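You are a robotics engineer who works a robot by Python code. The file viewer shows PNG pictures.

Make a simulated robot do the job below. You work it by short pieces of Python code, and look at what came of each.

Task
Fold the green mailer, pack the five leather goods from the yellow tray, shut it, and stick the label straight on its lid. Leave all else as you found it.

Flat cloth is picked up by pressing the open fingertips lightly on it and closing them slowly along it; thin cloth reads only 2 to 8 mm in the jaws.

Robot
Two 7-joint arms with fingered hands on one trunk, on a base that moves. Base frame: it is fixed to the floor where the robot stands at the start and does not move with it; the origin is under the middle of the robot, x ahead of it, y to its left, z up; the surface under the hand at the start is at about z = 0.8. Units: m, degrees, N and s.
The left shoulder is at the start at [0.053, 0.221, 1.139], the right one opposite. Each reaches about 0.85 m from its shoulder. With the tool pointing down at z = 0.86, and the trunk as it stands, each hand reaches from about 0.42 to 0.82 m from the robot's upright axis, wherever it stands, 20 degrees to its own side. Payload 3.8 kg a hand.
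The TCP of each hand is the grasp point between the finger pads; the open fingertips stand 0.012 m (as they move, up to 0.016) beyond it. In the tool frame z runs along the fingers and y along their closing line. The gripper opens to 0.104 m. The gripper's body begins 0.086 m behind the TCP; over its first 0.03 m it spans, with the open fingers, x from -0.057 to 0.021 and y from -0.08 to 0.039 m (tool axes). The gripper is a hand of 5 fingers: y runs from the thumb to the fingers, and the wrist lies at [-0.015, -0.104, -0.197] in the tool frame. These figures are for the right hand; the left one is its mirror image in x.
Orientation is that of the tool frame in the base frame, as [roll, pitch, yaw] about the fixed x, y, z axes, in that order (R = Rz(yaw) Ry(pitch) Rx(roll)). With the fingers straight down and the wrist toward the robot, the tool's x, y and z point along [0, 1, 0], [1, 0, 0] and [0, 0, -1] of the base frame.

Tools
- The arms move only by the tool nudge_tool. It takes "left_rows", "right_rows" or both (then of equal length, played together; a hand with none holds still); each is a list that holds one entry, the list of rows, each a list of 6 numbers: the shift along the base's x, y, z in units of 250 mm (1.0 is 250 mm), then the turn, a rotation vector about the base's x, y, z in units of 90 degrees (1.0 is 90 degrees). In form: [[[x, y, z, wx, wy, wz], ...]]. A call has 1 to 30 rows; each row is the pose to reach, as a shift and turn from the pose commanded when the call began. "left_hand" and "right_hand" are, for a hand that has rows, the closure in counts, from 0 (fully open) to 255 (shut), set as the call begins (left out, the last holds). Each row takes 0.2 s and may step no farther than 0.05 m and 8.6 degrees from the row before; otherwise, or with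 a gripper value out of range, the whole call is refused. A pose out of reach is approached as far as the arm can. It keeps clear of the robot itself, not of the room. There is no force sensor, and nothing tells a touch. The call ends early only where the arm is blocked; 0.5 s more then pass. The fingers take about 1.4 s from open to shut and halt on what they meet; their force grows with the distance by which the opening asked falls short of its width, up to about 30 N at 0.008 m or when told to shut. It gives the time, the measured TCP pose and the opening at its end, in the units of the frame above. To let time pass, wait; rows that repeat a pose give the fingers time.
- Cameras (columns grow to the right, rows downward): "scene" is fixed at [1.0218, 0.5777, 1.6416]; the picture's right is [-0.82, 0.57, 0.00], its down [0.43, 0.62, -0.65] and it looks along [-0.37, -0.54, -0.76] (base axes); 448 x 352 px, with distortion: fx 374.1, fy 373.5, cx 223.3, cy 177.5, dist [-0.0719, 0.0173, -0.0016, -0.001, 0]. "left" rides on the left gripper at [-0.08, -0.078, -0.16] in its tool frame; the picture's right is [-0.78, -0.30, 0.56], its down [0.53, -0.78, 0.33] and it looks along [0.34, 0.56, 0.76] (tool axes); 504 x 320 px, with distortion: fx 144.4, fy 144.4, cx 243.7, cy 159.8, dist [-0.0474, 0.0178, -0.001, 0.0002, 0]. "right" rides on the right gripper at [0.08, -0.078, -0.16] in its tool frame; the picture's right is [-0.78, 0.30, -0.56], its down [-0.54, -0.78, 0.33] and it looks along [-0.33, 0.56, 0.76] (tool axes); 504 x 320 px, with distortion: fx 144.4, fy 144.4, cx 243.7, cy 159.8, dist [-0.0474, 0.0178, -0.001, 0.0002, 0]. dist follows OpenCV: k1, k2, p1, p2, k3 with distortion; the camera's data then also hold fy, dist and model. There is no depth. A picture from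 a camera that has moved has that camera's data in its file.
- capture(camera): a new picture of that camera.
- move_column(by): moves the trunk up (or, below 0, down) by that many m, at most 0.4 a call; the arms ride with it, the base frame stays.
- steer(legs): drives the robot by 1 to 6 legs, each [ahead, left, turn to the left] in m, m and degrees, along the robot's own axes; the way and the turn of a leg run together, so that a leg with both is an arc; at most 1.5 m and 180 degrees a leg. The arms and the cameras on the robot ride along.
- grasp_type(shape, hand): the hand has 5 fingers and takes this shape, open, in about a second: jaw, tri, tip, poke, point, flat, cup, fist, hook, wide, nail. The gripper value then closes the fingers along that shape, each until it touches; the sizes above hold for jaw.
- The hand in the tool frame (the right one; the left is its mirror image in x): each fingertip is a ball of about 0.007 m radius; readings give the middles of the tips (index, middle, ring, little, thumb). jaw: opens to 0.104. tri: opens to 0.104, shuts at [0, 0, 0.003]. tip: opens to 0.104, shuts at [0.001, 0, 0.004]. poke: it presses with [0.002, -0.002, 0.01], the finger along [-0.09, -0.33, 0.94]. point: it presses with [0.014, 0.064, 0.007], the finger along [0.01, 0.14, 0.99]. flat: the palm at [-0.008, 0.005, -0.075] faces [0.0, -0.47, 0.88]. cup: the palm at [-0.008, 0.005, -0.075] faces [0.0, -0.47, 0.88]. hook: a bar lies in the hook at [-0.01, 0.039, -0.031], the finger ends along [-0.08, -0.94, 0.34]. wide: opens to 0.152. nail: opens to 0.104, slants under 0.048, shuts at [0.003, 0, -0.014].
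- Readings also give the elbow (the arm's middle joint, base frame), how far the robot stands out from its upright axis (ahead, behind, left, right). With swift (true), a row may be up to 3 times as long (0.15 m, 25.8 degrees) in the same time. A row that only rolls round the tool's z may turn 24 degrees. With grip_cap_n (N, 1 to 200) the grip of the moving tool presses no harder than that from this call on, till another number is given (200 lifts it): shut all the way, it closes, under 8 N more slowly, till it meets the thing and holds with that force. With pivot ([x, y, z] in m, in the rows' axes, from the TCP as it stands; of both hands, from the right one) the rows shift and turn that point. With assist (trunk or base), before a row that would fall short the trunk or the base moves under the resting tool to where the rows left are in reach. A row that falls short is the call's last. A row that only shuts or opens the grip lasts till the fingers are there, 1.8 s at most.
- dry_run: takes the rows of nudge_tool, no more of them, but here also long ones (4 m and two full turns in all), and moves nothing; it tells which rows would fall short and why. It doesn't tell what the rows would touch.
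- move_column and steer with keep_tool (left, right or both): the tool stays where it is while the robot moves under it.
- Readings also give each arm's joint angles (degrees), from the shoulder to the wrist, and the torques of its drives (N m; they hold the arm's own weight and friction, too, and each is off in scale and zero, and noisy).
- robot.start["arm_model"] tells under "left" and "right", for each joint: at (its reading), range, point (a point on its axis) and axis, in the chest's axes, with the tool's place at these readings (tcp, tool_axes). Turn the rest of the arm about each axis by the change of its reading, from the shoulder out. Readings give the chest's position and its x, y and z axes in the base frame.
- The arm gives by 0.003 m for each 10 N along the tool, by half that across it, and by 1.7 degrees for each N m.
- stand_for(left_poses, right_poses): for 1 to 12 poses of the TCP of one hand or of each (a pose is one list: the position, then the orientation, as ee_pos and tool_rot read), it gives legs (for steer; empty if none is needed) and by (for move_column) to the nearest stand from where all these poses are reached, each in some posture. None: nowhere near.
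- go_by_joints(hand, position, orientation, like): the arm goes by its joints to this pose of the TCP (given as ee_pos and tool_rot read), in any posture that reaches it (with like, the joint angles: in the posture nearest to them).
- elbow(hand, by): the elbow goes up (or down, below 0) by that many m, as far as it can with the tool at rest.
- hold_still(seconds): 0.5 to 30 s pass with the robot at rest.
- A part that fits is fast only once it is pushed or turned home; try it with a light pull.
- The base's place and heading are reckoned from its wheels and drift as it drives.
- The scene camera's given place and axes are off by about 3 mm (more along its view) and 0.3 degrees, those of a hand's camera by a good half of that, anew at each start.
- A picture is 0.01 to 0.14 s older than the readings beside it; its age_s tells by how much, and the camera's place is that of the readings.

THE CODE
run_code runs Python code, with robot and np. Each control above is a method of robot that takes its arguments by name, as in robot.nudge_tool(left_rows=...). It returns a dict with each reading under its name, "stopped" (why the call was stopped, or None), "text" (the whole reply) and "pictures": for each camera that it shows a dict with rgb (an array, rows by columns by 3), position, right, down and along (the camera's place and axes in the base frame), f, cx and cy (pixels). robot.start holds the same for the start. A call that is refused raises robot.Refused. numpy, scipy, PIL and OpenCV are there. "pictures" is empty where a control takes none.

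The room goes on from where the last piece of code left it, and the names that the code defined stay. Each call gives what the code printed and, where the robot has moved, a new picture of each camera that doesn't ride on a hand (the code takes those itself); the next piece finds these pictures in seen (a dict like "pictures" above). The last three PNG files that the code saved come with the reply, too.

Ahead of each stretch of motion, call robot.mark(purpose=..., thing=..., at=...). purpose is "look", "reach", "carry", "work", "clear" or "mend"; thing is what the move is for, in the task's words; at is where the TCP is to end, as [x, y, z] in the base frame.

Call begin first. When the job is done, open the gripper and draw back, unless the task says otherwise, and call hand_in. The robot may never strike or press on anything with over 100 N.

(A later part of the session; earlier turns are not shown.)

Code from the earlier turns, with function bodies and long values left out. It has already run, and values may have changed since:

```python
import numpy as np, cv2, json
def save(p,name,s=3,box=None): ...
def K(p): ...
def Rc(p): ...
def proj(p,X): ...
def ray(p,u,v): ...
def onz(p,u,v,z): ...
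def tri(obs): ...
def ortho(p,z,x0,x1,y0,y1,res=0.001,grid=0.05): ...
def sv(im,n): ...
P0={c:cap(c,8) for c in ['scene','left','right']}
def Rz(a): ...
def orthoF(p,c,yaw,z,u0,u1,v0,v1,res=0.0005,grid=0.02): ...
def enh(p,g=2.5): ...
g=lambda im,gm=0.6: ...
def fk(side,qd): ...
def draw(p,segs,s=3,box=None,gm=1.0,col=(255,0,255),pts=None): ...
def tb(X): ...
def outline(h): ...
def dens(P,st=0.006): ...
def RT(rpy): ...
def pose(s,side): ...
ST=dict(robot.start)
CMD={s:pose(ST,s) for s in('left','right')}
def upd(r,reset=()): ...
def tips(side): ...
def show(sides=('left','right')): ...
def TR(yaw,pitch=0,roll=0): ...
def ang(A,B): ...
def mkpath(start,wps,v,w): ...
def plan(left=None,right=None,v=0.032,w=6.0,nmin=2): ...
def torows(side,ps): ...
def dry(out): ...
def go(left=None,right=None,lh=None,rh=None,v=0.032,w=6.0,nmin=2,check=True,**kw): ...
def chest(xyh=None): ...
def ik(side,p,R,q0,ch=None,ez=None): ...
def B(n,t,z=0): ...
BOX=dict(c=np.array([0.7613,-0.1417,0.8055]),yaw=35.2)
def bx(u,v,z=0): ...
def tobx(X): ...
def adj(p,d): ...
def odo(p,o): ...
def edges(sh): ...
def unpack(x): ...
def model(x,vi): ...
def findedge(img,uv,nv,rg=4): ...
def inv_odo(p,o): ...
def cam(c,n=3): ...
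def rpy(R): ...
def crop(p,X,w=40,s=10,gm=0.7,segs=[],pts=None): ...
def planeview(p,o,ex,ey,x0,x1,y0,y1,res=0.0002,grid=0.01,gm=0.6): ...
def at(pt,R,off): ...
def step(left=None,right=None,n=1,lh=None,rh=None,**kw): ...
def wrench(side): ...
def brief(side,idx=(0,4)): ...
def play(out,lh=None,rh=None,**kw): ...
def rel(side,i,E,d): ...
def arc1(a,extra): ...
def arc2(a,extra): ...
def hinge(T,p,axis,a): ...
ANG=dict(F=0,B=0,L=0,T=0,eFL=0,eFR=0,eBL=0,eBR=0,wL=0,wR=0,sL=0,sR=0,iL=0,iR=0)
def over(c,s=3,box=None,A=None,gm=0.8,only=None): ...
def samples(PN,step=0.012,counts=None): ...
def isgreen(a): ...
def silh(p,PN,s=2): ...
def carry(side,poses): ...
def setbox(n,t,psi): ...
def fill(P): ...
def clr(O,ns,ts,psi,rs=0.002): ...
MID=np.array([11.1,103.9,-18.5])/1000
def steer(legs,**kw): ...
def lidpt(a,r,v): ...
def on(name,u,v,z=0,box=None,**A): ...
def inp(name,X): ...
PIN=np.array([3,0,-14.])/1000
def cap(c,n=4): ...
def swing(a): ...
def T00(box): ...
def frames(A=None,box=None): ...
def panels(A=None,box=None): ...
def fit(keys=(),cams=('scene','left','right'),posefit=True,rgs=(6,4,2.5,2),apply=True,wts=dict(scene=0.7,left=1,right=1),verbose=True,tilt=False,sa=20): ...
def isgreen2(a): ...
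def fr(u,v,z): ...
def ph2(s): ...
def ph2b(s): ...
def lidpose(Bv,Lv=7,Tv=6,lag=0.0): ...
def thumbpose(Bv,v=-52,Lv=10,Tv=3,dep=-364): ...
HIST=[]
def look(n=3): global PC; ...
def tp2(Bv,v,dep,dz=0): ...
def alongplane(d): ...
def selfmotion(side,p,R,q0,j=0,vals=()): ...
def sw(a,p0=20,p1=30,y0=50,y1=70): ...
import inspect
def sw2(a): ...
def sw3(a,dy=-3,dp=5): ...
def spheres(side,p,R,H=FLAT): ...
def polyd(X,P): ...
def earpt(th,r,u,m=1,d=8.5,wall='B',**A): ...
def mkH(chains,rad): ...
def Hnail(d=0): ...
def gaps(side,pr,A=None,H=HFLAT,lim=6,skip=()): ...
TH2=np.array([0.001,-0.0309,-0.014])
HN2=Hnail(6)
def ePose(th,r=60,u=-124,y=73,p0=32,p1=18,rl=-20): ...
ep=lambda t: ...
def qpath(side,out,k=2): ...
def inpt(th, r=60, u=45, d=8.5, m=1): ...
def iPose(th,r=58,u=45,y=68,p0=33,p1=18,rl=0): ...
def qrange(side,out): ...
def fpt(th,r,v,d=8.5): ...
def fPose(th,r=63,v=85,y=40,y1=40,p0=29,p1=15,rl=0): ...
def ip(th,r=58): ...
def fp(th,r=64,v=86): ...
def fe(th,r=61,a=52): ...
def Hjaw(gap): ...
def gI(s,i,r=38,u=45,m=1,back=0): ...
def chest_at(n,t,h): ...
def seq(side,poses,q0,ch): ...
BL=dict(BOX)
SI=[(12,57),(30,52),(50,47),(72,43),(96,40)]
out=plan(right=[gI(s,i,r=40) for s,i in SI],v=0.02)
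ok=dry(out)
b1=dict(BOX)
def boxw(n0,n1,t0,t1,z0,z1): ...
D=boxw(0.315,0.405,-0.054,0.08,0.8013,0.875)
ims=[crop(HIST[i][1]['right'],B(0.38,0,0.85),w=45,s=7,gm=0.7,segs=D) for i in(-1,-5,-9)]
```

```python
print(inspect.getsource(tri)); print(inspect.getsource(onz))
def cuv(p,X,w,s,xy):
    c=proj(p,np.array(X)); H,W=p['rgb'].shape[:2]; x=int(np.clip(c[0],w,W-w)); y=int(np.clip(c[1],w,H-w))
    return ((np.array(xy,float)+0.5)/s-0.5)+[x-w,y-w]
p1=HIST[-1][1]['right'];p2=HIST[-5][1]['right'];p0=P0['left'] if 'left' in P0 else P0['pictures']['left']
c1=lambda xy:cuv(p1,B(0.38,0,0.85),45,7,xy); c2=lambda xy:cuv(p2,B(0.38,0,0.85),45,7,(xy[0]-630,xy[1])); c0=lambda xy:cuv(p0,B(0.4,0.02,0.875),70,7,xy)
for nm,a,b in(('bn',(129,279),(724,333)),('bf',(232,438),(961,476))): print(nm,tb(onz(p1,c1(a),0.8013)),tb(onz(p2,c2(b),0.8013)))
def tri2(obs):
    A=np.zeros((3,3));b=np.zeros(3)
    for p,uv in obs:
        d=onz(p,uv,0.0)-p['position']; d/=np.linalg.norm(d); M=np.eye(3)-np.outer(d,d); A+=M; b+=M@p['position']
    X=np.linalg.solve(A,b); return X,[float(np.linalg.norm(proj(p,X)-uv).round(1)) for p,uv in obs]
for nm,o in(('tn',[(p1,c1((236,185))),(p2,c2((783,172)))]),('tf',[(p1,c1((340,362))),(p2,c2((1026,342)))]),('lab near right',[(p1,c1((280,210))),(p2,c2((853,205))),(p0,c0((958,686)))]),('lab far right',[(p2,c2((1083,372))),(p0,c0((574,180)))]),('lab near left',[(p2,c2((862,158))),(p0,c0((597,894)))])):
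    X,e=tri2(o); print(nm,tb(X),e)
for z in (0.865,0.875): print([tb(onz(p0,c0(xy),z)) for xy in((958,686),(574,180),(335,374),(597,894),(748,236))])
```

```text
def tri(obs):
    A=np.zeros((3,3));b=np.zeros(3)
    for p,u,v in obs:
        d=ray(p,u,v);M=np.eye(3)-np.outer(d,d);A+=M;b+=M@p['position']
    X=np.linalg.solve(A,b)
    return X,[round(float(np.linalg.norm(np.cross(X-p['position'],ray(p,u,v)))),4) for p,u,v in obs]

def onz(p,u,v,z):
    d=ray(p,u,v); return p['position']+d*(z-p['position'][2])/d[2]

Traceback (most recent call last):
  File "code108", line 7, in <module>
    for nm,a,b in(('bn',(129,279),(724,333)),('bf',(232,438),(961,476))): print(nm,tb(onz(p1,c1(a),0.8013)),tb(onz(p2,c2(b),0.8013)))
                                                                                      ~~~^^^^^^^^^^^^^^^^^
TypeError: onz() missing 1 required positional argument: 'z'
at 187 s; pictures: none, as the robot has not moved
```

```python
for nm,a,b in(('bn',(129,279),(724,333)),('bf',(232,438),(961,476))): print(nm,tb(onz(p1,*c1(a),0.8013)),tb(onz(p2,*c2(b),0.8013)))
for nm,o in(('tn',[(p1,*c1((236,185))),(p2,*c2((783,172)))]),('tf',[(p1,*c1((340,362))),(p2,*c2((1026,342)))]),('lab near right',[(p1,*c1((280,210))),(p2,*c2((853,205))),(p0,*c0((958,686)))]),('lab far right',[(p2,*c2((1083,372))),(p0,*c0((574,180)))]),('lab near left',[(p2,*c2((862,158))),(p0,*c0((597,894)))])):
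    X,e=tri(o); print(nm,tb(X),e)
for z in (0.865,0.875): print([tb(onz(p0,*c0(xy),z)) for xy in((958,686),(574,180),(335,374),(597,894),(748,236))])
```

```text
bn [ 0.2981 -0.0441  0.8013] [ 0.2955 -0.0411  0.8013]
bf [ 0.4003 -0.0474  0.8013] [ 0.4038 -0.0424  0.8013]
tn [ 0.2983 -0.0405  0.8696] [0.001, 0.001]
tf [ 0.3964 -0.0651  0.8776] [0.0012, 0.0012]
lab near right [ 0.3243 -0.0301  0.8739] [0.0026, 0.0013, 0.0034]
lab far right [ 0.4366 -0.0381  0.8768] [0.0054, 0.0054]
lab near left [0.3295 0.0469 0.874 ] [0.0035, 0.0035]
[array([ 0.3272, -0.0293,  0.865 ]), array([ 0.4483, -0.0374,  0.865 ]), array([0.4536, 0.0431, 0.865 ]), array([0.3328, 0.0509, 0.865 ]), array([ 0.4105, -0.0577,  0.865 ])]
[array([ 0.3277, -0.0307,  0.875 ]), array([ 0.4434, -0.0385,  0.875 ]), array([0.4485, 0.0386, 0.875 ]), array([0.333, 0.046, 0.875]), array([ 0.4073, -0.0578,  0.875 ])]
at 187 s; pictures: none, as the robot has not moved
```

```python
src=inspect.getsource(gaps).replace("np.abs(T[:,0]-0.375)-0.065","np.abs(T[:,0]-0.372)-0.078").replace("np.abs(T[:,1]-0.013)-0.067","np.abs(T[:,1]-0.008)-0.066").replace("T[:,2]-0.88","T[:,2]-0.876"); exec(src)
hd=BOX['yaw']-180; TH2L=TH2*[-1,1,1]; PINL=PIN*[-1,1,1]
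def eR(th,r=61,u=-130,y=-82,p0=26,p1=8,rl=18):
    f=np.clip(th/90,0,1); return at(earpt(th,r,u,m=-1),TR(hd+y+(-90-y)*f,p0+(p1-p0)*f,rl),TH2L)
for y,p0,rl in((-82,26,18),(-86,25,15),(-75,28,18),(-82,28,10)):
    print(y,p0,rl,gaps('left',eR(-3,r=92,y=y,p0=p0,rl=rl),H=HN2,lim=25,skip=('sR','iR','L','B')),gaps('left',eR(-3,y=y,p0=p0,rl=rl),H=HN2,lim=8))
def pinch(Bang,a=50,b=63,roll=None,e=90):
    rl=np.interp(Bang,[34,90],[18,36]) if roll is None else roll
    return at(on('eBR',-82-a,-121-b,0,B=Bang,eBR=e),TR(hd-90,0,rl),PINL)
HN0=Hnail(-17)
for Bang in (34,50,70,90): print(Bang,tobx(on('eBR',-132,-184,0,B=Bang,eBR=90)).round(0),gaps('left',pinch(Bang),dict(B=Bang,eBR=90),H=HN0,lim=15))
Q,e=seq('left',[eR(-3,r=92),eR(-3),eR(45),eR(90),pinch(34),pinch(60),pinch(90)],ST['left_joint angles'],chest()); print(Q.round(0),e)
rp=(bx(12,45,9),TR(hd+70,-8)); print(gaps('right',rp,dict(B=90),H=Hjaw(10),lim=15)); print(seq('right',[rp],ST['right_joint angles'],chest()))
```

```text
-82 26 18 {'eBR': '-1@m2.0', 'wR': '18@r1.0', 'table': '9@t2.0', 'disp': '5@P0.2'} {'B': '3@i3.0', 'eBR': '-1@t1.8', 'wR': '8@r1.2'}
-86 25 15 {'eBR': '-2@m2.0', 'wR': '17@r1.0', 'table': '9@t2.0', 'disp': '8@P0.2', 'board': '18@P1.5'} {'B': '3@i3.0', 'eBR': '-1@m2.0', 'wR': '6@r1.2'}
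-75 28 18 {'eBR': '-2@i3.0', 'wR': '18@i2.2', 'table': '8@t2.0', 'disp': '13@P0.2'} {'B': '2@i3.0', 'eBR': '-2@t1.8', 'wR': '7@r1.2'}
-82 28 10 {'eBR': '0@m2.0', 'wR': '15@r1.0', 'table': '8@t2.0', 'disp': '11@P0.2', 'board': '14@P1.5'} {'B': '4@i3.0', 'eBR': '-2@m2.0', 'wR': '4@r1.2'}
34 [ -88. -121.   80.] {'eBR': '-4@m2.0'}
50 [ -66. -121.   79.] {'eBR': '-4@m2.0'}
70 [ -40. -121.   69.] {'eBR': '-5@m2.0'}
90 [ -19. -121.   50.] {'eBR': '-5@m2.0'}
[[ 24.  35.   2.  82.  93. -73. -90.]
 [ 25.  33.  -0.  84.  90. -71. -87.]
 [ 24.  38.  -3.  97.  83. -73. -73.]
 [ 30.  37. -11. 103.  73. -76. -62.]
 [ 32.  40. -14. 104.  68. -80. -58.]
 [ 19.  42.  -8. 118.  62. -72. -58.]
 [  2.  42.  -4. 128.  53. -61. -61.]] 0.012640274538005947
{'base': '-4@m3.0', 'table': '-2@m3.0'}
(array([[ 67.2491,  24.5384, -70.751 ,  91.6599,  73.5746, -68.6648, -24.4955]]), np.float64(0.0018787463057082965))
at 187 s; pictures: none, as the robot has not moved
```

```python
Rl=TR(hd-80,28,11)
pL=CMD['left'][0]+CMD['left'][1]@MID
preL=at(on('B',-158,-200,42),Rl,TH2L)
wl=[at(pL+[0,0,0.028],CMD['left'][1],MID)+(0.012,),at(bx(-55,-20,70),TR(hd-87,-12),MID),preL]
Rr=TR(hd+72,0)
wr=[(CMD['right'][0]+[0,0,0.004],CMD['right'][1],0.003),(bx(30,120,160),TR(hd+80,-5)),(bx(15,55,95),Rr),(bx(12,48,45),Rr)]
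print(gaps('left',preL,lim=20),[gaps('right',w_,H=Hjaw(50),lim=15) for w_ in wr])
out=plan(left=wl,right=wr,v=0.026)
for i,(a,b) in enumerate(zip(out['left'],out['right'])): print(i,tobx(a[0]+a[1]@MID).round(0),tobx(b[0]).round(0),gaps('left',a),gaps('right',b,H=Hjaw(50)))
assert dry(out)
robot.mark(purpose='reach',thing='green mailer (back wall)',at=preL[0].tolist())
play(out)
upd(robot.grasp_type(shape='nail',hand='left'))
look(); b1=dict(BOX); fit(['B','eBR'],cams=('left',),rgs=(8,6,4,2.5,2),sa=4); sv(over('left',2),'/tmp/b.png'); BL=dict(BOX); BOX.update(b1)
fit(['F'],cams=('right','scene'),rgs=(8,6,4,2.5,2),sa=4); sv(over('right',2),'/tmp/c.png'); BR=dict(BOX)
```

```text
{} [{}, {}, {}, {}]
0 [-51.  26.  -1.] [ 44. 162. 161.] {'base': '-6@m2.0', 'B': '5@r2.0', 'table': '-7@m2.0'} {}
1 [-51.  26.  10.] [ 44. 162. 163.] {'base': '3@m2.0', 'table': '4@m2.0'} {}
2 [-51.  26.  22.] [ 42. 158. 163.] {} {}
3 [-51.  10.  46.] [ 37. 141. 162.] {} {}
4 [-54. -16.  67.] [ 31. 123. 160.] {} {}
5 [-61. -30.  79.] [ 27. 107. 156.] {} {}
6 [-69. -42.  91.] [ 23.  91. 144.] {} {}
7 [-79. -54. 102.] [ 20.  75. 129.] {} {}
8 [-89. -65. 113.] [ 17.  62. 111.] {} {}
9 [-102.  -74.  123.] [15. 55. 94.] {} {}
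10 [-116.  -80.  133.] [13. 51. 76.] {} {}
11 [-132.  -84.  142.] [12. 48. 56.] {} {}
12 [-141.  -85.  146.] [12. 48. 45.] {} {}
dry(13 rows): every row is in reach
fit tbl [ 0.3786 -0.3617  0.803 ] psi 193.52 pitch 0.0 roll 0.0 {'B': '34.4±0.4', 'eBR': '-2.6±1.3'} n [57] med px 0.24
fit tbl [ 0.379  -0.3636  0.803 ] psi 193.53 pitch 0.0 roll 0.0 {'F': '75.0±0.2'} n [85, 76] med px 0.30
at 192 s; pictures: scene, b.png, c.png
```

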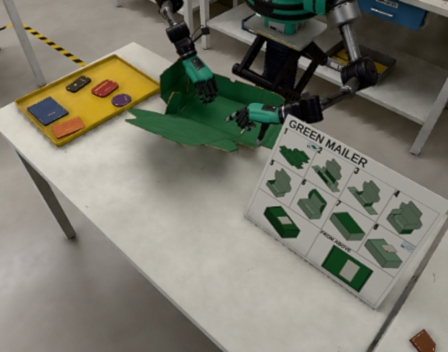

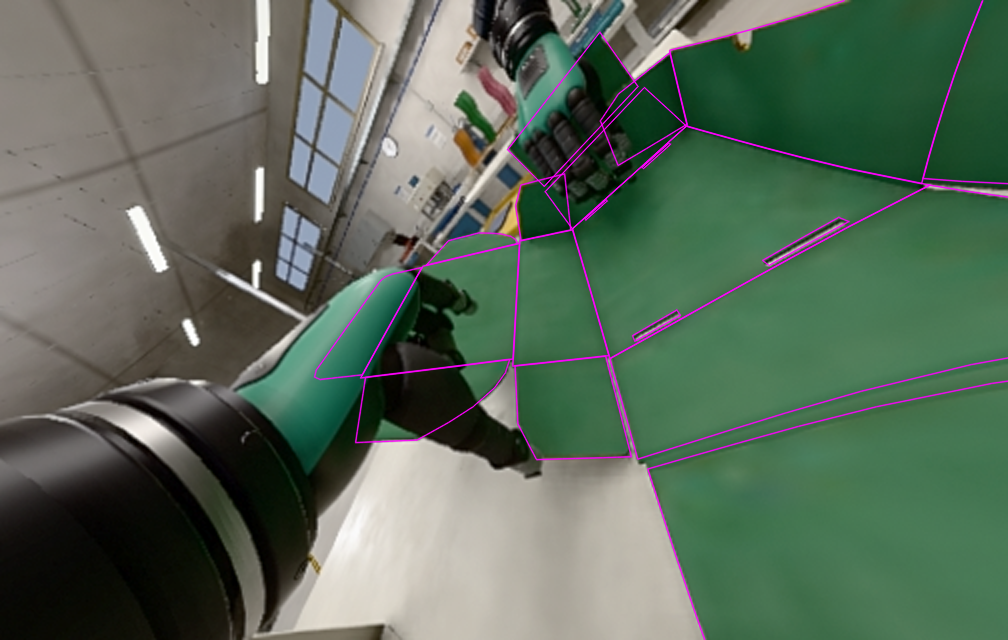

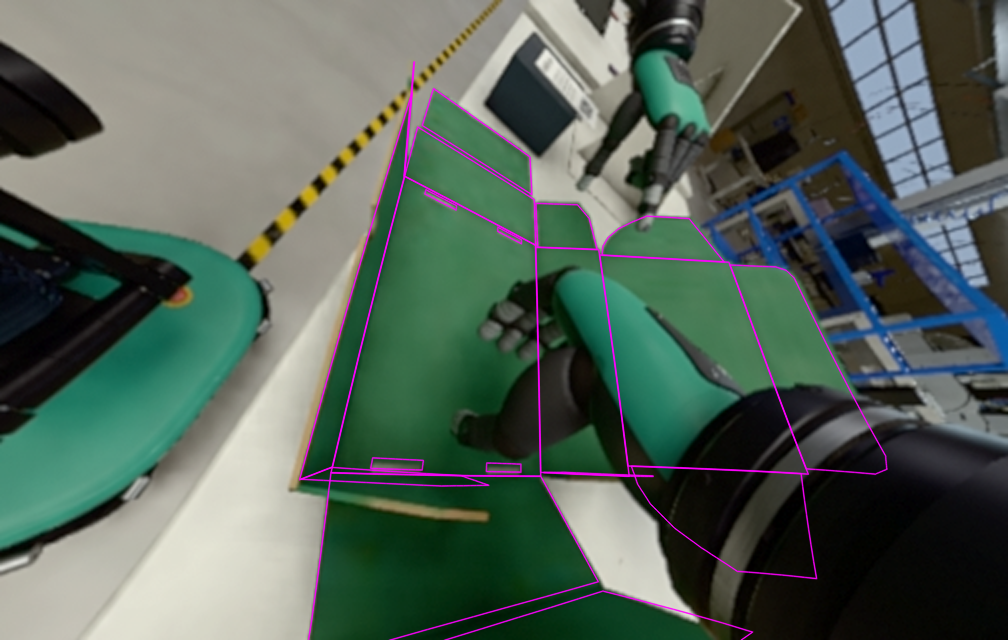

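```python
ANG.update(eFL=82,eBR=0); hd=BOX['yaw']-180
BOX.update(BR); wr=[(bx(12,48,20),Rr),(bx(12,48,4),Rr,0.006)]
BOX.update(BL)
wl=[at(on('B',-160,-204,20),Rl,TH2L)+(0.007,),at(on('B',-156,-205,-10),Rl,TH2L)+(0.01,),at(on('B',-133,-183,-11),Rl,TH2L)+(0.012,)]
print([gaps('left',w_[:2],H=HN2,lim=12) for w_ in wl])
go(left=wl,right=wr,lh=145,v=0.015)
look(); fit(['B','eBR'],cams=('left',),rgs=(6,4,2.5,2),sa=4); sv(over('left',2),'/tmp/b.png'); BL=dict(BOX); print(inp('B',tips('left')[4]),inp('B',tips('left')[0])); brief('left'); brief('right')
sv(crop(PC['right'],bx(-110,-200,30),w=60,s=7),'/tmp/c.png')
```

```text
[{}, {'wR': '5@i3.0', 'board': '-0@P1.5'}, {'B': '5@i3.0', 'L': '11@i2.8', 'eBR': '-1@m2.0', 'wR': '4@r1.2'}]
dry(11 rows): every row is in reach
fit tbl [ 0.3784 -0.3619  0.803 ] psi 193.42 pitch 0.0 roll 0.0 {'B': '33.1±0.2', 'eBR': '-1.3±1.0'} n [32] med px 0.19
[-135.2045 -181.2949  -11.7083] [-153.7588 -129.6888    8.6644]
left z 0.8240 err [ 2.6  0.7 -1.1] deg 0.2 F [-7.3  6.2 22.1] tips [[-0.7, 29.2, -14.0], [-1.0, -29.3, -13.6]]
right z 0.8146 err [ 2.6 -1.   7.6] deg 0.1 F [ 2.3 -4.7 13. ] tips [[6.1, 31.1, 4.3], [0.2, -34.2, 2.5]]
at 196 s; pictures: scene, b.png, c.png
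```

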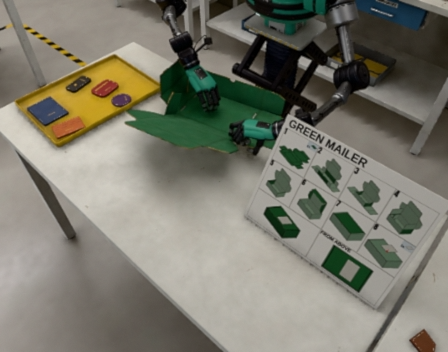

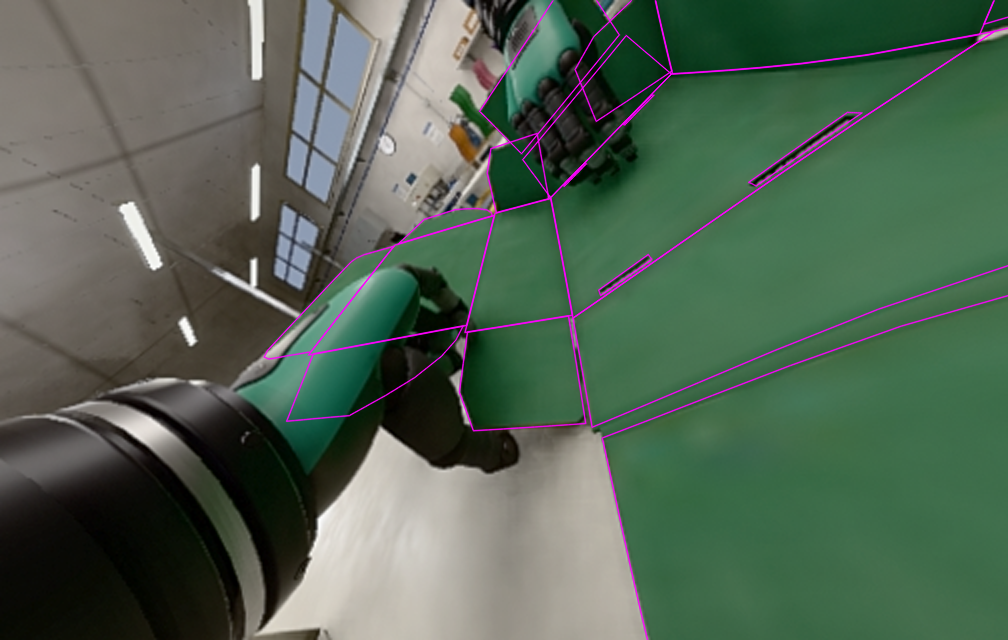

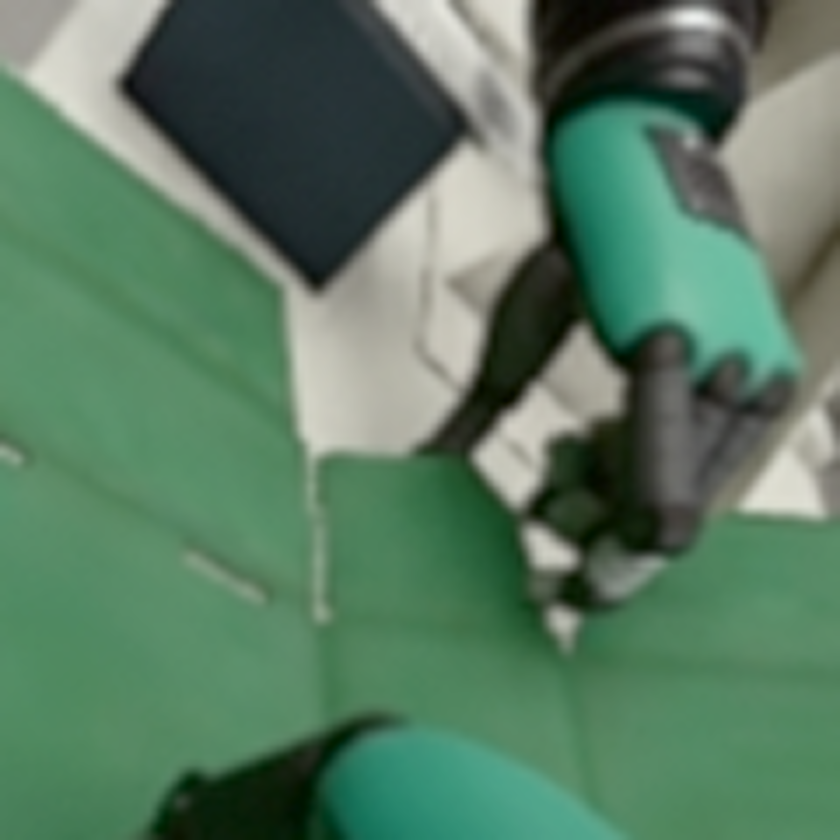

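```python
def eR(th,r=61,u=-128):
    f=np.clip(th/150,0,1); return at(earpt(th,r,u,m=-1),TR(hd-80-6*f,28-12*f,11+3*f),TH2L)
for t in (20,60,100,140,160): print(t,gaps('left',eR(t),dict(eBR=t),H=HN2,lim=4))
robot.mark(purpose='work',thing='green mailer (back ear)',at=eR(160)[0].tolist())
go(left=[eR(t) for t in(15,40,65,90,115,140,162)],v=0.028)
Rp=TR(hd-90,0,4)
def pin(Bang,a=52,b=55,e=88,up=0):
    R=TR(hd-90,0,np.interp(Bang,[34,90],[4,30])); p_=on('eBR',-82-a,-121-b,0,B=Bang,eBR=e); return at(p_,R,[0,0,0.004+up])
go(left=[eR(140),eR(115),eR(92,r=64),pin(34,e=82,up=0.012)],v=0.028)
ANG['eBR']=80; look(); fit(['B','eBR'],cams=('left',),rgs=(8,6,4,2.5,2),sa=8,apply=False); sv(over('left',2),'/tmp/b.png')
sv(crop(PC['right'],bx(-100,-130,70),w=60,s=7,segs=[np.vstack([P,P[:1]]) for n,P in panels().items() if n in('eBR','B')]),'/tmp/c.png'); sv(over('scene',4,box=(120,40,320,170)),'/tmp/a.png')
```

```text
20 {'eBR': '0@t3.0'}
60 {'eBR': '1@t3.0'}
100 {'eBR': '2@t3.0'}
140 {'eBR': '2@t3.0'}
160 {'eBR': '2@t3.0'}
dry(8 rows): every row is in reach
dry(8 rows): every row is in reach
fit tbl [ 0.3792 -0.3591  0.803 ] psi 193.69 pitch 0.0 roll 0.0 {'B': '30.8±0.1', 'eBR': '80.0±8.0'} n [100] med px 0.35
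at 200 s; pictures: scene, b.png, c.png, a.png
```

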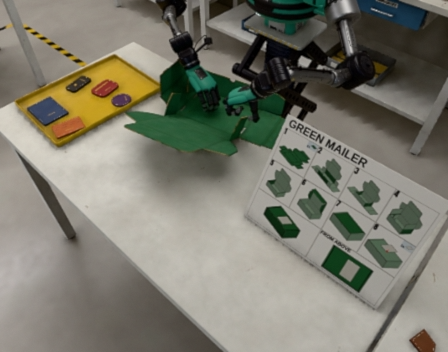

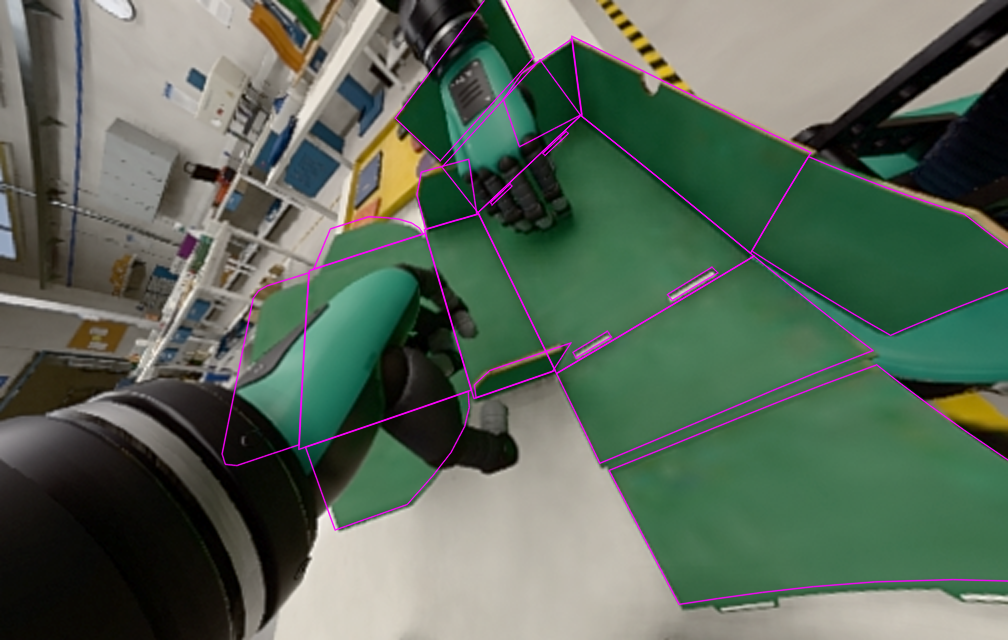

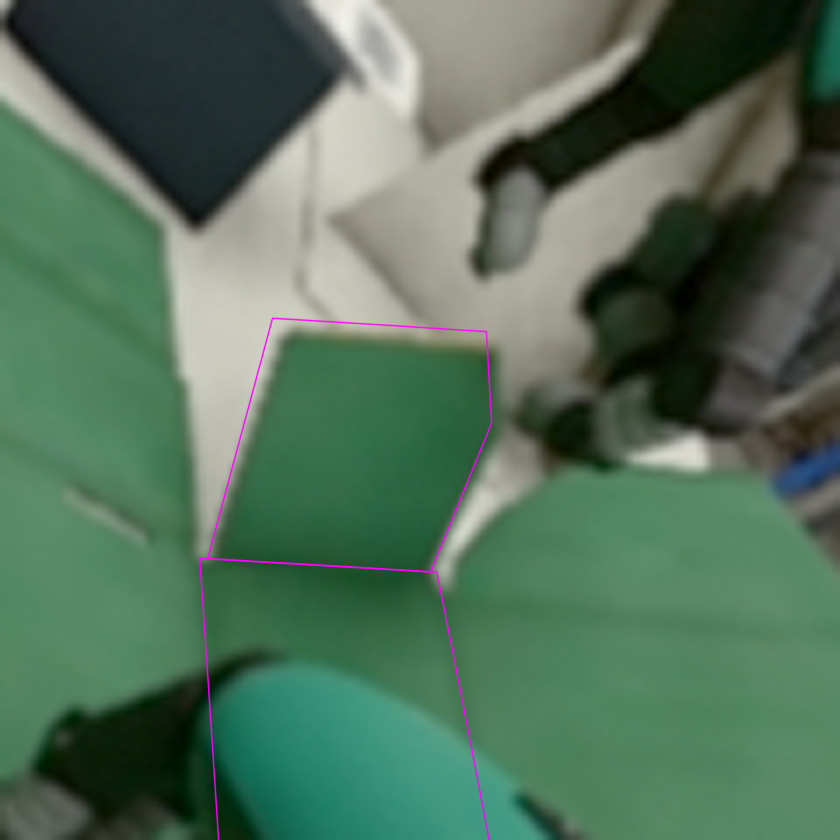

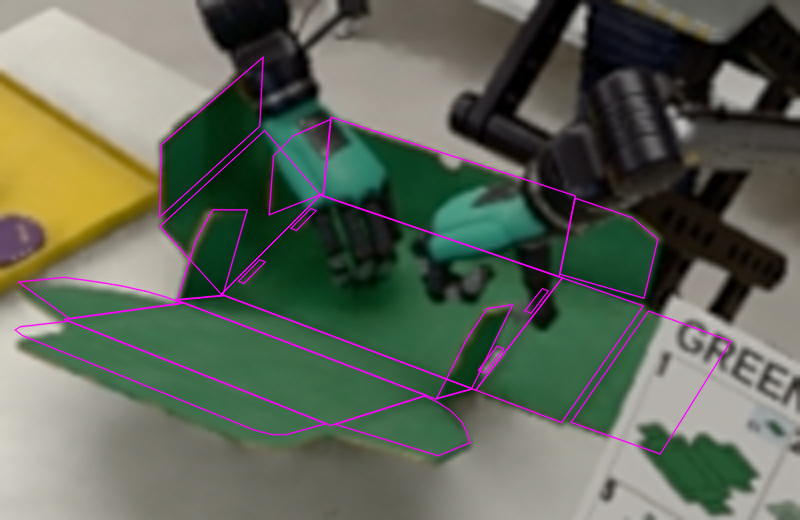

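```python
fit(['B'],cams=('left',),rgs=(6,4,2.5,2),sa=8); BL=dict(BOX); hd=BOX['yaw']-180
def pin(Bang,a=50,b=55,e=88,up=0):
    R=TR(hd-90,0,np.interp(Bang,[31,90],[3,30])); p_=on('eBR',-82-a,-121-b,0,B=Bang,eBR=e); return at(p_,R,[0,0,0.004+up])
robot.mark(purpose='reach',thing='green mailer (back ear)',at=pin(31)[0].tolist())
upd(robot.grasp_type(shape='tip',hand='left'))
go(left=[pin(31,e=85)],lh=255,v=0.008,grip_cap_n=25)
step(left=[0,0,0],n=3)
print(ST['left_finger_gap']); brief('left'); ANG['eBR']=85; print([inp('eBR',t_).round(1) for t_ in tips('left')])
look(); sv(crop(PC['right'],bx(-100,-130,70),w=60,s=7,segs=[np.vstack([P,P[:1]]) for n,P in panels().items() if n in('eBR','B')]),'/tmp/c.png'); sv(over('left',2),'/tmp/b.png')
```

```text
fit tbl [ 0.3792 -0.3591  0.803 ] psi 193.70 pitch 0.0 roll 0.0 {'B': '30.8±0.1'} n [100] med px 0.33
dry(3 rows): every row is in reach
0.0304
left z 0.8802 err [1.1 2.2 0.5] deg 0.2 F [-5.7  6.6 25.4] tips [[-0.1, 20.3, 4.2], [-0.9, -24.7, 3.1]]
[array([-133.5, -173.9,   18.7]), array([-164.9, -216.7,   -0.6]), array([-184. , -216.3,   -5.1]), array([-196.5, -217.8,   -7.3]), array([-133.5, -179. ,  -26. ])]
at 204 s; pictures: scene, c.png, b.png
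```

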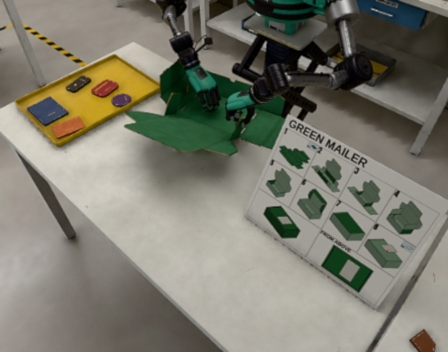

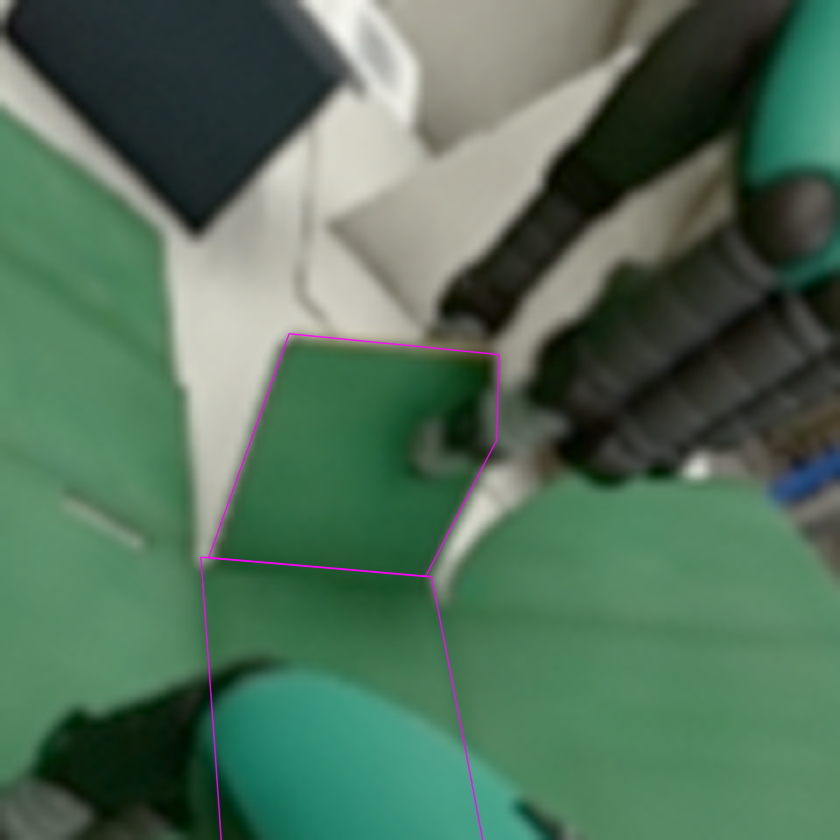

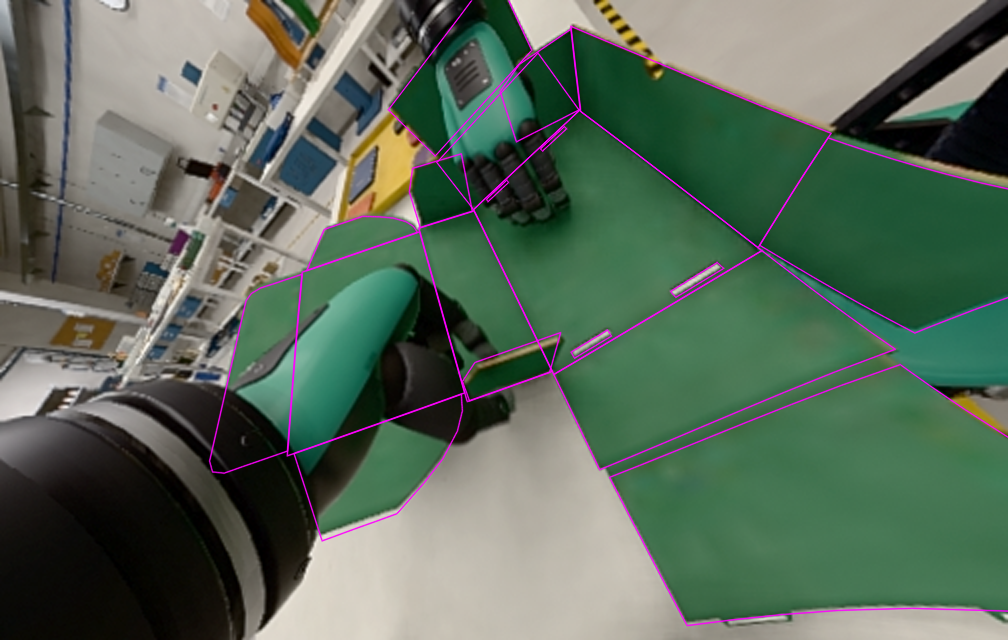

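```python
step(left=[0,0,0],n=1,lh=255)
print(ST['left_finger_gap']); brief('left'); print([inp('eBR',t_).round(1) for t_ in tips('left')[[0,4]]])
print(ST['text'][:1500])
```

```text
0.0
left z 0.8784 err [ 0.5  0.1 -1.3] deg 0.4 F [-4.9  7.5 25.4] tips [[-2.6, 3.2, 4.5], [0.6, -9.4, 2.3]]
[array([-129. , -175.3,    3.3]), array([-132.9, -176.8,   -9.3])]
t: 205.1
left_ee_pos: [0.4804, -0.1087, 0.8784]
left_tool_rot: [179.7, -2.8, 26.5]
left_finger_gap: 0.0
left_shape: tip
left_fingertips: [[-0.0026, 0.0032, 0.0045], [0.009, -0.0028, -0.0535], [0.0247, -0.0072, -0.0605], [0.0367, -0.0077, -0.067], [0.0006, -0.0094, 0.0023]]
left_joint angles: [46.2, 44.8, -24.5, 90.0, 83.3, -85.8, -55.3]
left_joint torques: [12.48, 5.46, 7.12, 4.08, 0.33, 0.6, 0.0]
left_elbow: [0.1225, -0.008, 0.9845]
right_ee_pos: [0.4644, -0.3152, 0.8149]
right_tool_rot: [179.7, 0.3, -171.1]
right_finger_gap: 0.0502
right_shape: jaw
right_fingertips: [[0.0055, 0.0318, 0.0046], [-0.011, 0.0321, 0.0036], [-0.0274, 0.0334, 0.0001], [-0.0425, 0.0352, -0.0113], [-0.0008, -0.0337, 0.0028]]
right_joint angles: [64.8, 27.9, -69.0, 93.3, 79.0, -61.9, -31.1]
right_joint torques: [8.19, 2.46, 2.14, 0.96, -0.55, -0.55, -0.09]
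right_elbow: [0.3689, -0.7218, 1.0001]
left joints allow a turn about the tool's z of: [130.0, -130.0]
trunk travel left (down, up): [-0.219, 0.238]
robot x, y, heading: [0.0159, -0.4643, 12.9]
stands out: [0.594, 0.359, 0.494, 0.408]
chest position: [0.028, -0.4571, 1.1469]
chest axes: [[0.9636, 0.223, -0.1473], [-0.2254, 0.9743, 0.0001], [0.1436, 0.0331, 0.9891]]
at 205 s; pictures: scene
```

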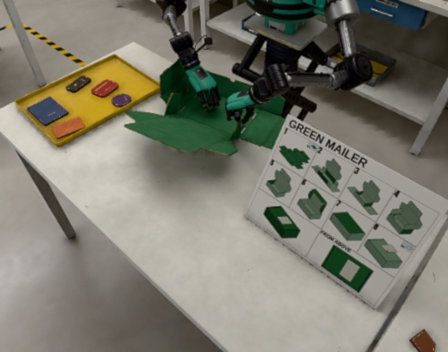

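```python
OFFP=np.array([-0.001,-0.003,0.0034])
def pin(Bang,a=49,b=55,e=88,dz=0):
    R=TR(hd-90,0,np.interp(Bang,[31,90],[3,30])); p_=on('eBR',-82-a,-121-b,0,B=Bang,eBR=e)+[0,0,dz]; return at(p_,R,OFFP)
print(gaps('right',pose(ST,'right'),dict(B=90),H=Hjaw(50),lim=20))
robot.mark(purpose='work',thing='green mailer (back wall)',at=pin(88)[0].tolist())
go(left=[pin(40,e=84),pin(52,e=86),pin(64),pin(76),pin(87)],v=0.014)
ANG.update(B=87,eBR=88); look(); fit(['B','L','F','sL','iL'],cams=('left','right','scene'),rgs=(10,8,6,4,2.5,2),sa=8,apply=False); brief('left'); brief('right')
sv(over('right',2),'/tmp/c.png'); sv(over('left',2),'/tmp/b.png'); sv(over('scene',4,box=(120,10,320,170)),'/tmp/a.png')
```

```text
{'base': '1@m3.0', 'table': '3@m3.0'}
dry(7 rows): every row is in reach
fit tbl [ 0.3783 -0.3621  0.803 ] psi 193.58 pitch 0.0 roll 0.0 {'B': '84.9±0.5', 'L': '-2.7±0.7', 'F': '75.3±0.1', 'sL': '42.5±0.5', 'iL': '57.1±1.9'} n [85, 55, 67] med px 0.46
left z 0.8603 err [ 1.4 -1.1  2. ] deg 0.7 F [-25.9  10.9  24.9] tips [[-1.9, 1.7, 4.2], [-0.1, -9.5, 2.3]]
right z 0.8149 err [2.3 1.9 7.9] deg 0.3 F [ 1.6 -8.6 14.1] tips [[5.5, 31.8, 4.6], [-0.8, -33.7, 2.8]]
at 207 s; pictures: scene, c.png, b.png, a.png
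```

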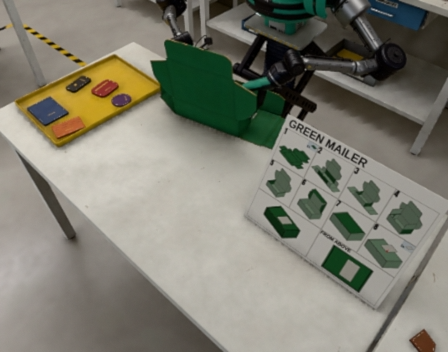

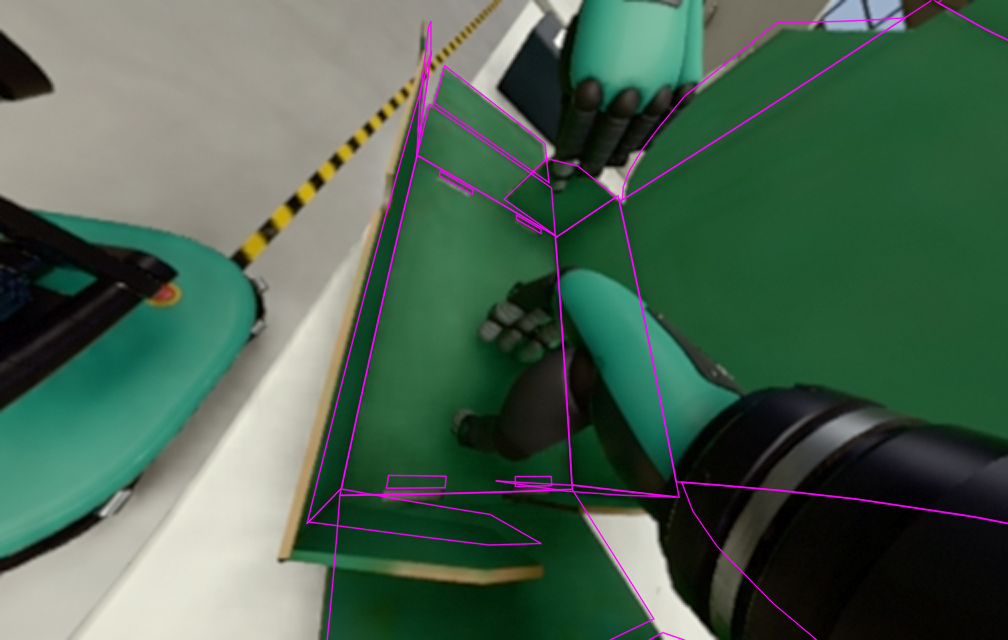

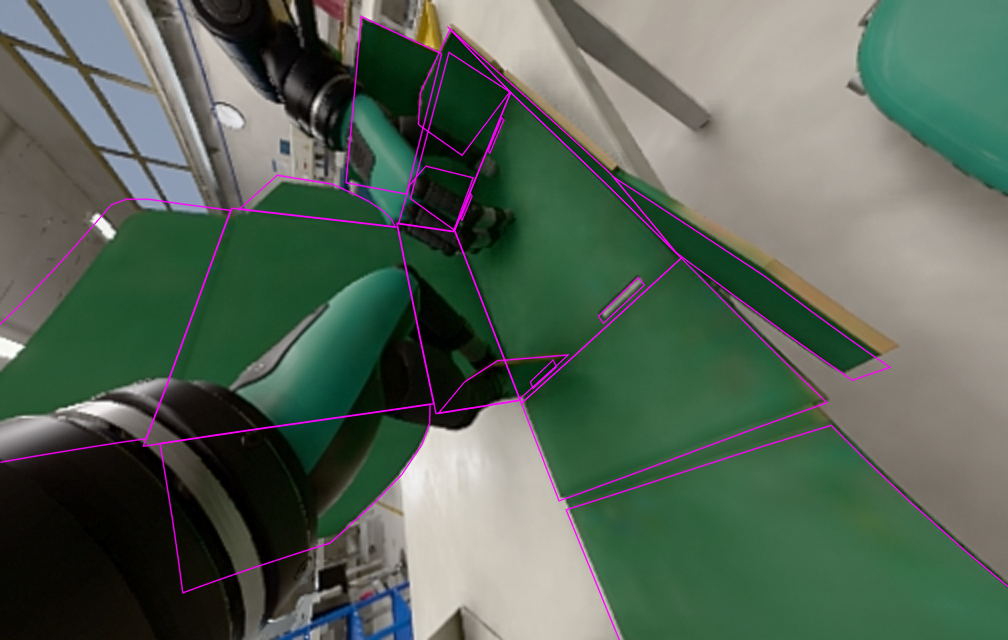

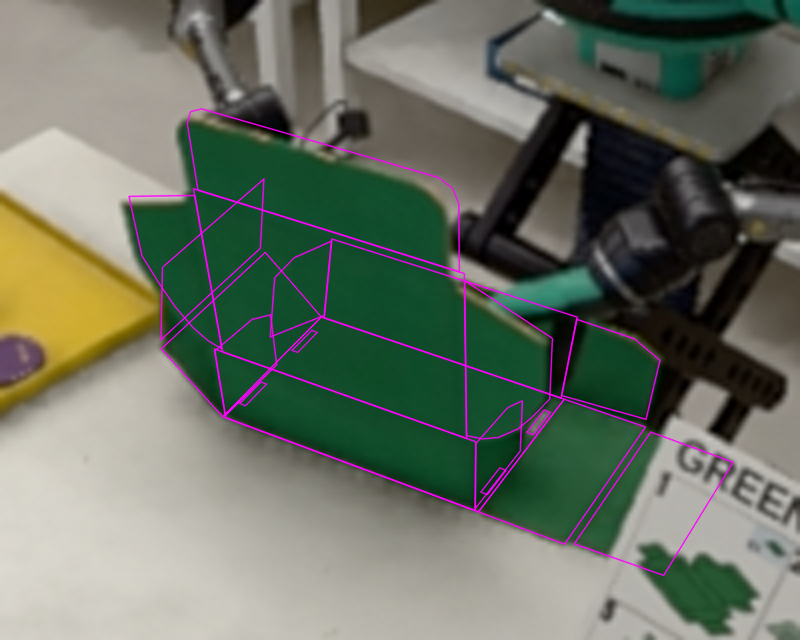

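```python
go(left=[pin(91.5),pin(92,dz=-0.007)],v=0.006)
ANG.update(B=91,L=-2.5,sL=42.5,iL=57,F=75); look()
fit(['B'],cams=('left',),rgs=(8,6,4,2.5,2),sa=5); BL=dict(BOX); print([inp('eBR',t_).round(1) for t_ in tips('left')[[0,4]]]); brief('left'); sv(over('left',2),'/tmp/b.png')
fit(['F'],cams=('right',),rgs=(12,8,6,4,2.5,2),sa=5,tilt=True,apply=False); fit(['F'],cams=('right',),rgs=(12,8,6,4,2.5,2),sa=5); BR=dict(BOX); sv(over('right',2),'/tmp/c.png')
hd=BOX['yaw']-180
def sidept(s,r,u=18,d=8.5,m=1): return on('sL' if m>0 else 'sR',u,m*(124+r),-d,**{('sL' if m>0 else 'sR'):s})
def TJ(gap): return np.array([0,-(gap/2+7.8),0.0025])
def rA(s,r,p,gap=104,d=8.5): return at(sidept(s,r,d=d),TR(hd+90,p),TJ(gap))
for s,r,p,d in((42.5,100,42,14),(42.5,68,42,12),(50,66,43,9),(60,65,45,8.5),(75,64,48,8.5),(90,63,50,8.5)): print(s,gaps('right',rA(s,r,p,d=d),dict(sL=s),H=Hjaw(104),lim=10))
```

```text
dry(4 rows): every row is in reach
fit tbl [ 0.3791 -0.3595  0.803 ] psi 194.04 pitch 0.0 roll 0.0 {'B': '92.9±0.1'} n [99] med px 0.82
[array([-129.2, -175.3,    4.2]), array([-131.7, -175.1,   -6.1])]
left z 0.8520 err [-0.7 -0.1  5.5] deg 0.8 F [-23.9  12.   17.1] tips [[-1.9, 1.7, 4.2], [-0.3, -8.6, 2.2]]
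fit tbl [ 0.3795 -0.3668  0.8057] psi 193.59 pitch 0.7 roll 0.3 {'F': '75.7±0.3'} n [57] med px 0.23
fit tbl [ 0.3786 -0.3632  0.803 ] psi 193.53 pitch 0.0 roll 0.0 {'F': '75.3±0.2'} n [52] med px 0.19
42.5 {}
42.5 {}
50 {}
60 {}
75 {}
90 {}
at 208 s; pictures: scene, b.png, c.png
```

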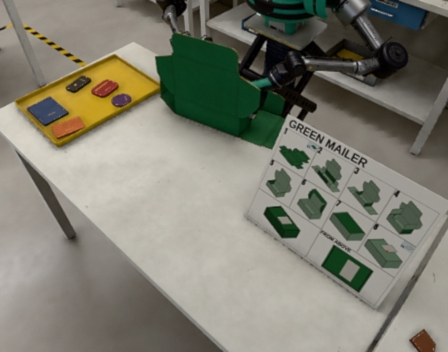

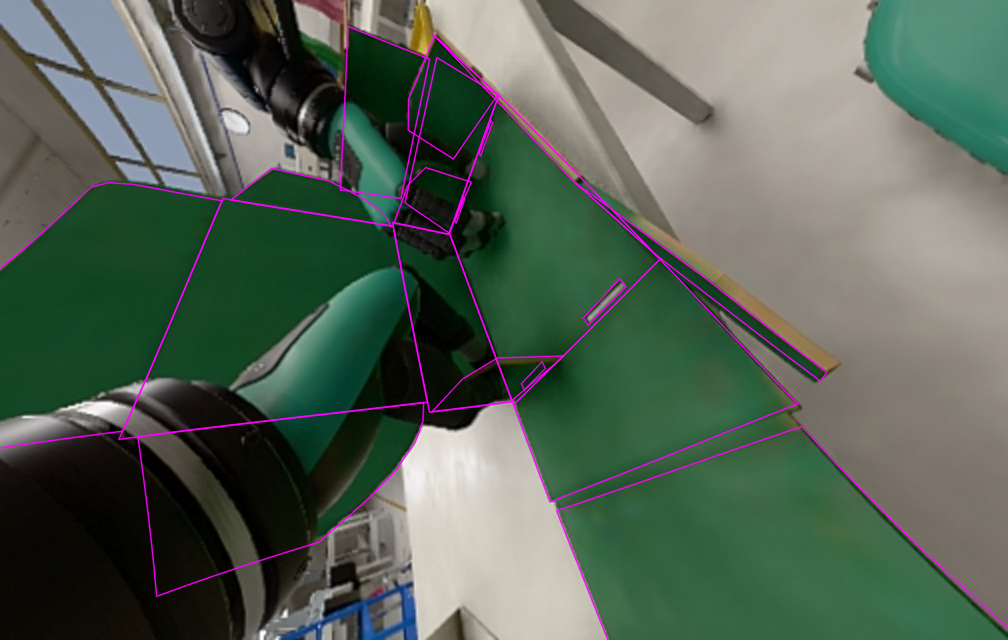

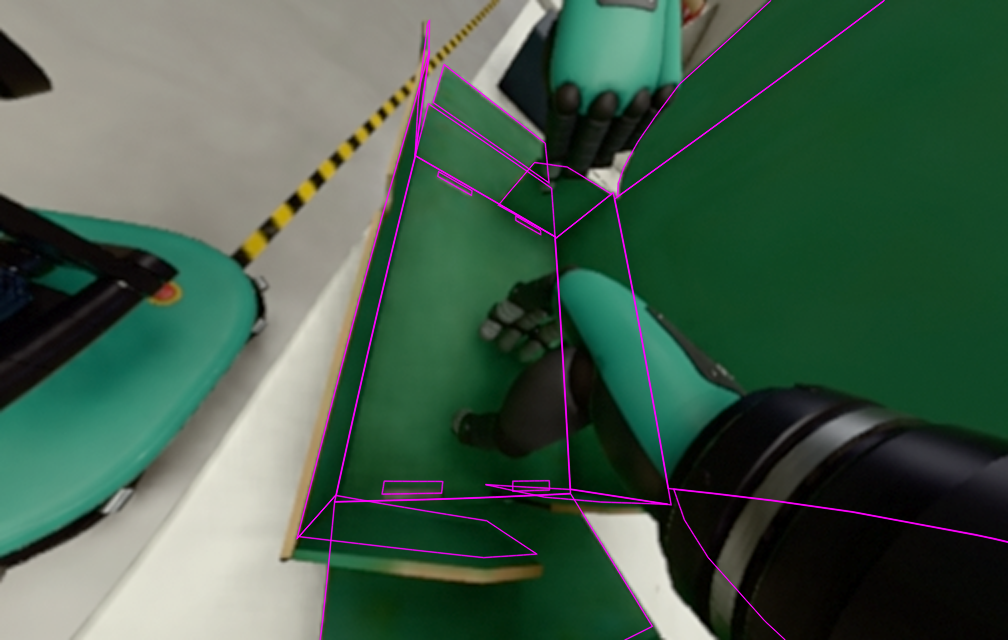

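```python
ANG['B']=92.5; BOX['c']=BOX['c']+Rz(BOX['yaw'])[:,1]*0.002
wr=[(CMD['right'][0]+[0,0,0.02],CMD['right'][1],0.014),(bx(22,60,110),TR(hd+76,3)),(bx(25,105,165),TR(hd+82,12)),at(bx(22,208,140),TR(hd+88,26),TJ(104)),at(bx(20,212,85),TR(hd+90,38),TJ(104)),rA(42.5,92,42,d=16),rA(42.5,70,42,d=14)]
out=plan(right=wr,v=0.032)
bad=[(i,gaps('right',o,H=Hjaw(min(104,50+14*i)),lim=5)) for i,o in enumerate(out['right'])]; print([b for b in bad if b[1]])
assert dry(out); print(qrange('right',out))
o2=plan(right=wr+[rA(60,65,45),rA(90,63,50)]); dry(o2)
assert not [b for b in bad[2:] if b[1]]
robot.mark(purpose='reach',thing='green mailer (side wall)',at=wr[-1][0].tolist())
play(out,rh=0)
look(); fit(['sL','iL'],cams=('right',),rgs=(8,6,4,2.5,2),sa=5,apply=False); sv(over('right',2),'/tmp/c.png'); print(ST['right_joint angles'],inp('sL',tips('right')[4]))
BR=dict(BOX); BOX.update(BL); fit(['sL','iL','B'],cams=('left',),rgs=(8,6,4,2.5,2),sa=5,apply=False,tilt=True); sv(over('left',4,box=(130,0,330,150),gm=0.55),'/tmp/b.png'); BOX.update(BR); brief('left')
```

```text
[(0, {'base': '-2@m3.0', 'table': '-0@m3.0'})]
Traceback (most recent call last):
  File "code118", line 5, in <module>
    assert dry(out); print(qrange('right',out))
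           ~~~^^^^^
  File "code10", line 47, in dry
    r=robot.dry_run(**{s+'_rows':torows(s,[o[i] for i in idx]) for s,o in out.items()})
Refused: 6.513767012724756 is not a number from -6 to 6
at 208 s; pictures: none, as the robot has not moved
```

```python
print(np.array(torows('right',out['right'])).round(2))
```

```text
[[[  0.     0.     0.02   0.     0.     0.  ]
  [ -0.    -0.     0.09   0.     0.     0.  ]
  [ -0.    -0.01   0.2    0.01   0.     0.02]
  ...
  [-79.14 158.47 160.25   0.45   0.14   0.19]
  [-79.14 158.48 160.24   0.45   0.14   0.19]
  [-79.17 158.53 160.2    0.45   0.14   0.19]]]
at 208 s; pictures: none, as the robot has not moved
```

```python
def TJ(gap): return np.array([0,-(gap/2+7.8)/1000,0.0025])
for s,r,p,d in((42.5,100,42,14),(42.5,68,42,12),(50,66,43,9),(60,65,45,8.5),(75,64,48,8.5),(90,63,50,8.5)): print(s,gaps('right',rA(s,r,p,d=d),dict(sL=s),H=Hjaw(104),lim=10))
wr=[(CMD['right'][0]+[0,0,0.02],CMD['right'][1],0.014),(bx(22,60,110),TR(hd+76,3)),(bx(25,105,165),TR(hd+82,12)),at(bx(22,208,140),TR(hd+88,26),TJ(104)),at(bx(20,212,85),TR(hd+90,38),TJ(104)),rA(42.5,92,42,d=16),rA(42.5,70,42,d=14)]
out=plan(right=wr,v=0.032)
bad=[(i,gaps('right',o,H=Hjaw(min(104,50+14*i)),lim=5)) for i,o in enumerate(out['right'])]; print([b for b in bad if b[1]])
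dry(out); print(qrange('right',out))
o2=plan(right=wr+[rA(60,65,45),rA(90,63,50)]); dry(o2)
```

```text
42.5 {}
42.5 {'sL': '2@t2.5', 'iL': '3@t2.2'}
50 {'sL': '0@t2.5', 'iL': '3@t2.2'}
60 {'sL': '1@t3.0', 'iL': '6@t2.2'}
75 {'eFL': '10@t3.0', 'sL': '1@t3.0'}
90 {'eFL': '-5@t3.0', 'sL': '1@t3.0'}
[(0, {'base': '-2@m3.0', 'table': '-0@m3.0'}), (13, {'sL': '4@t2.5', 'iL': '4@l0.2'})]
dry(14 rows): every row is in reach
min [ 49.  28. -69.  74.  79. -83. -85.] max [ 71.  40. -40. 100. 127. -62. -30.] step 8 err 0.0
dry(16 rows): every row is in reach
at 208 s; pictures: scene
```

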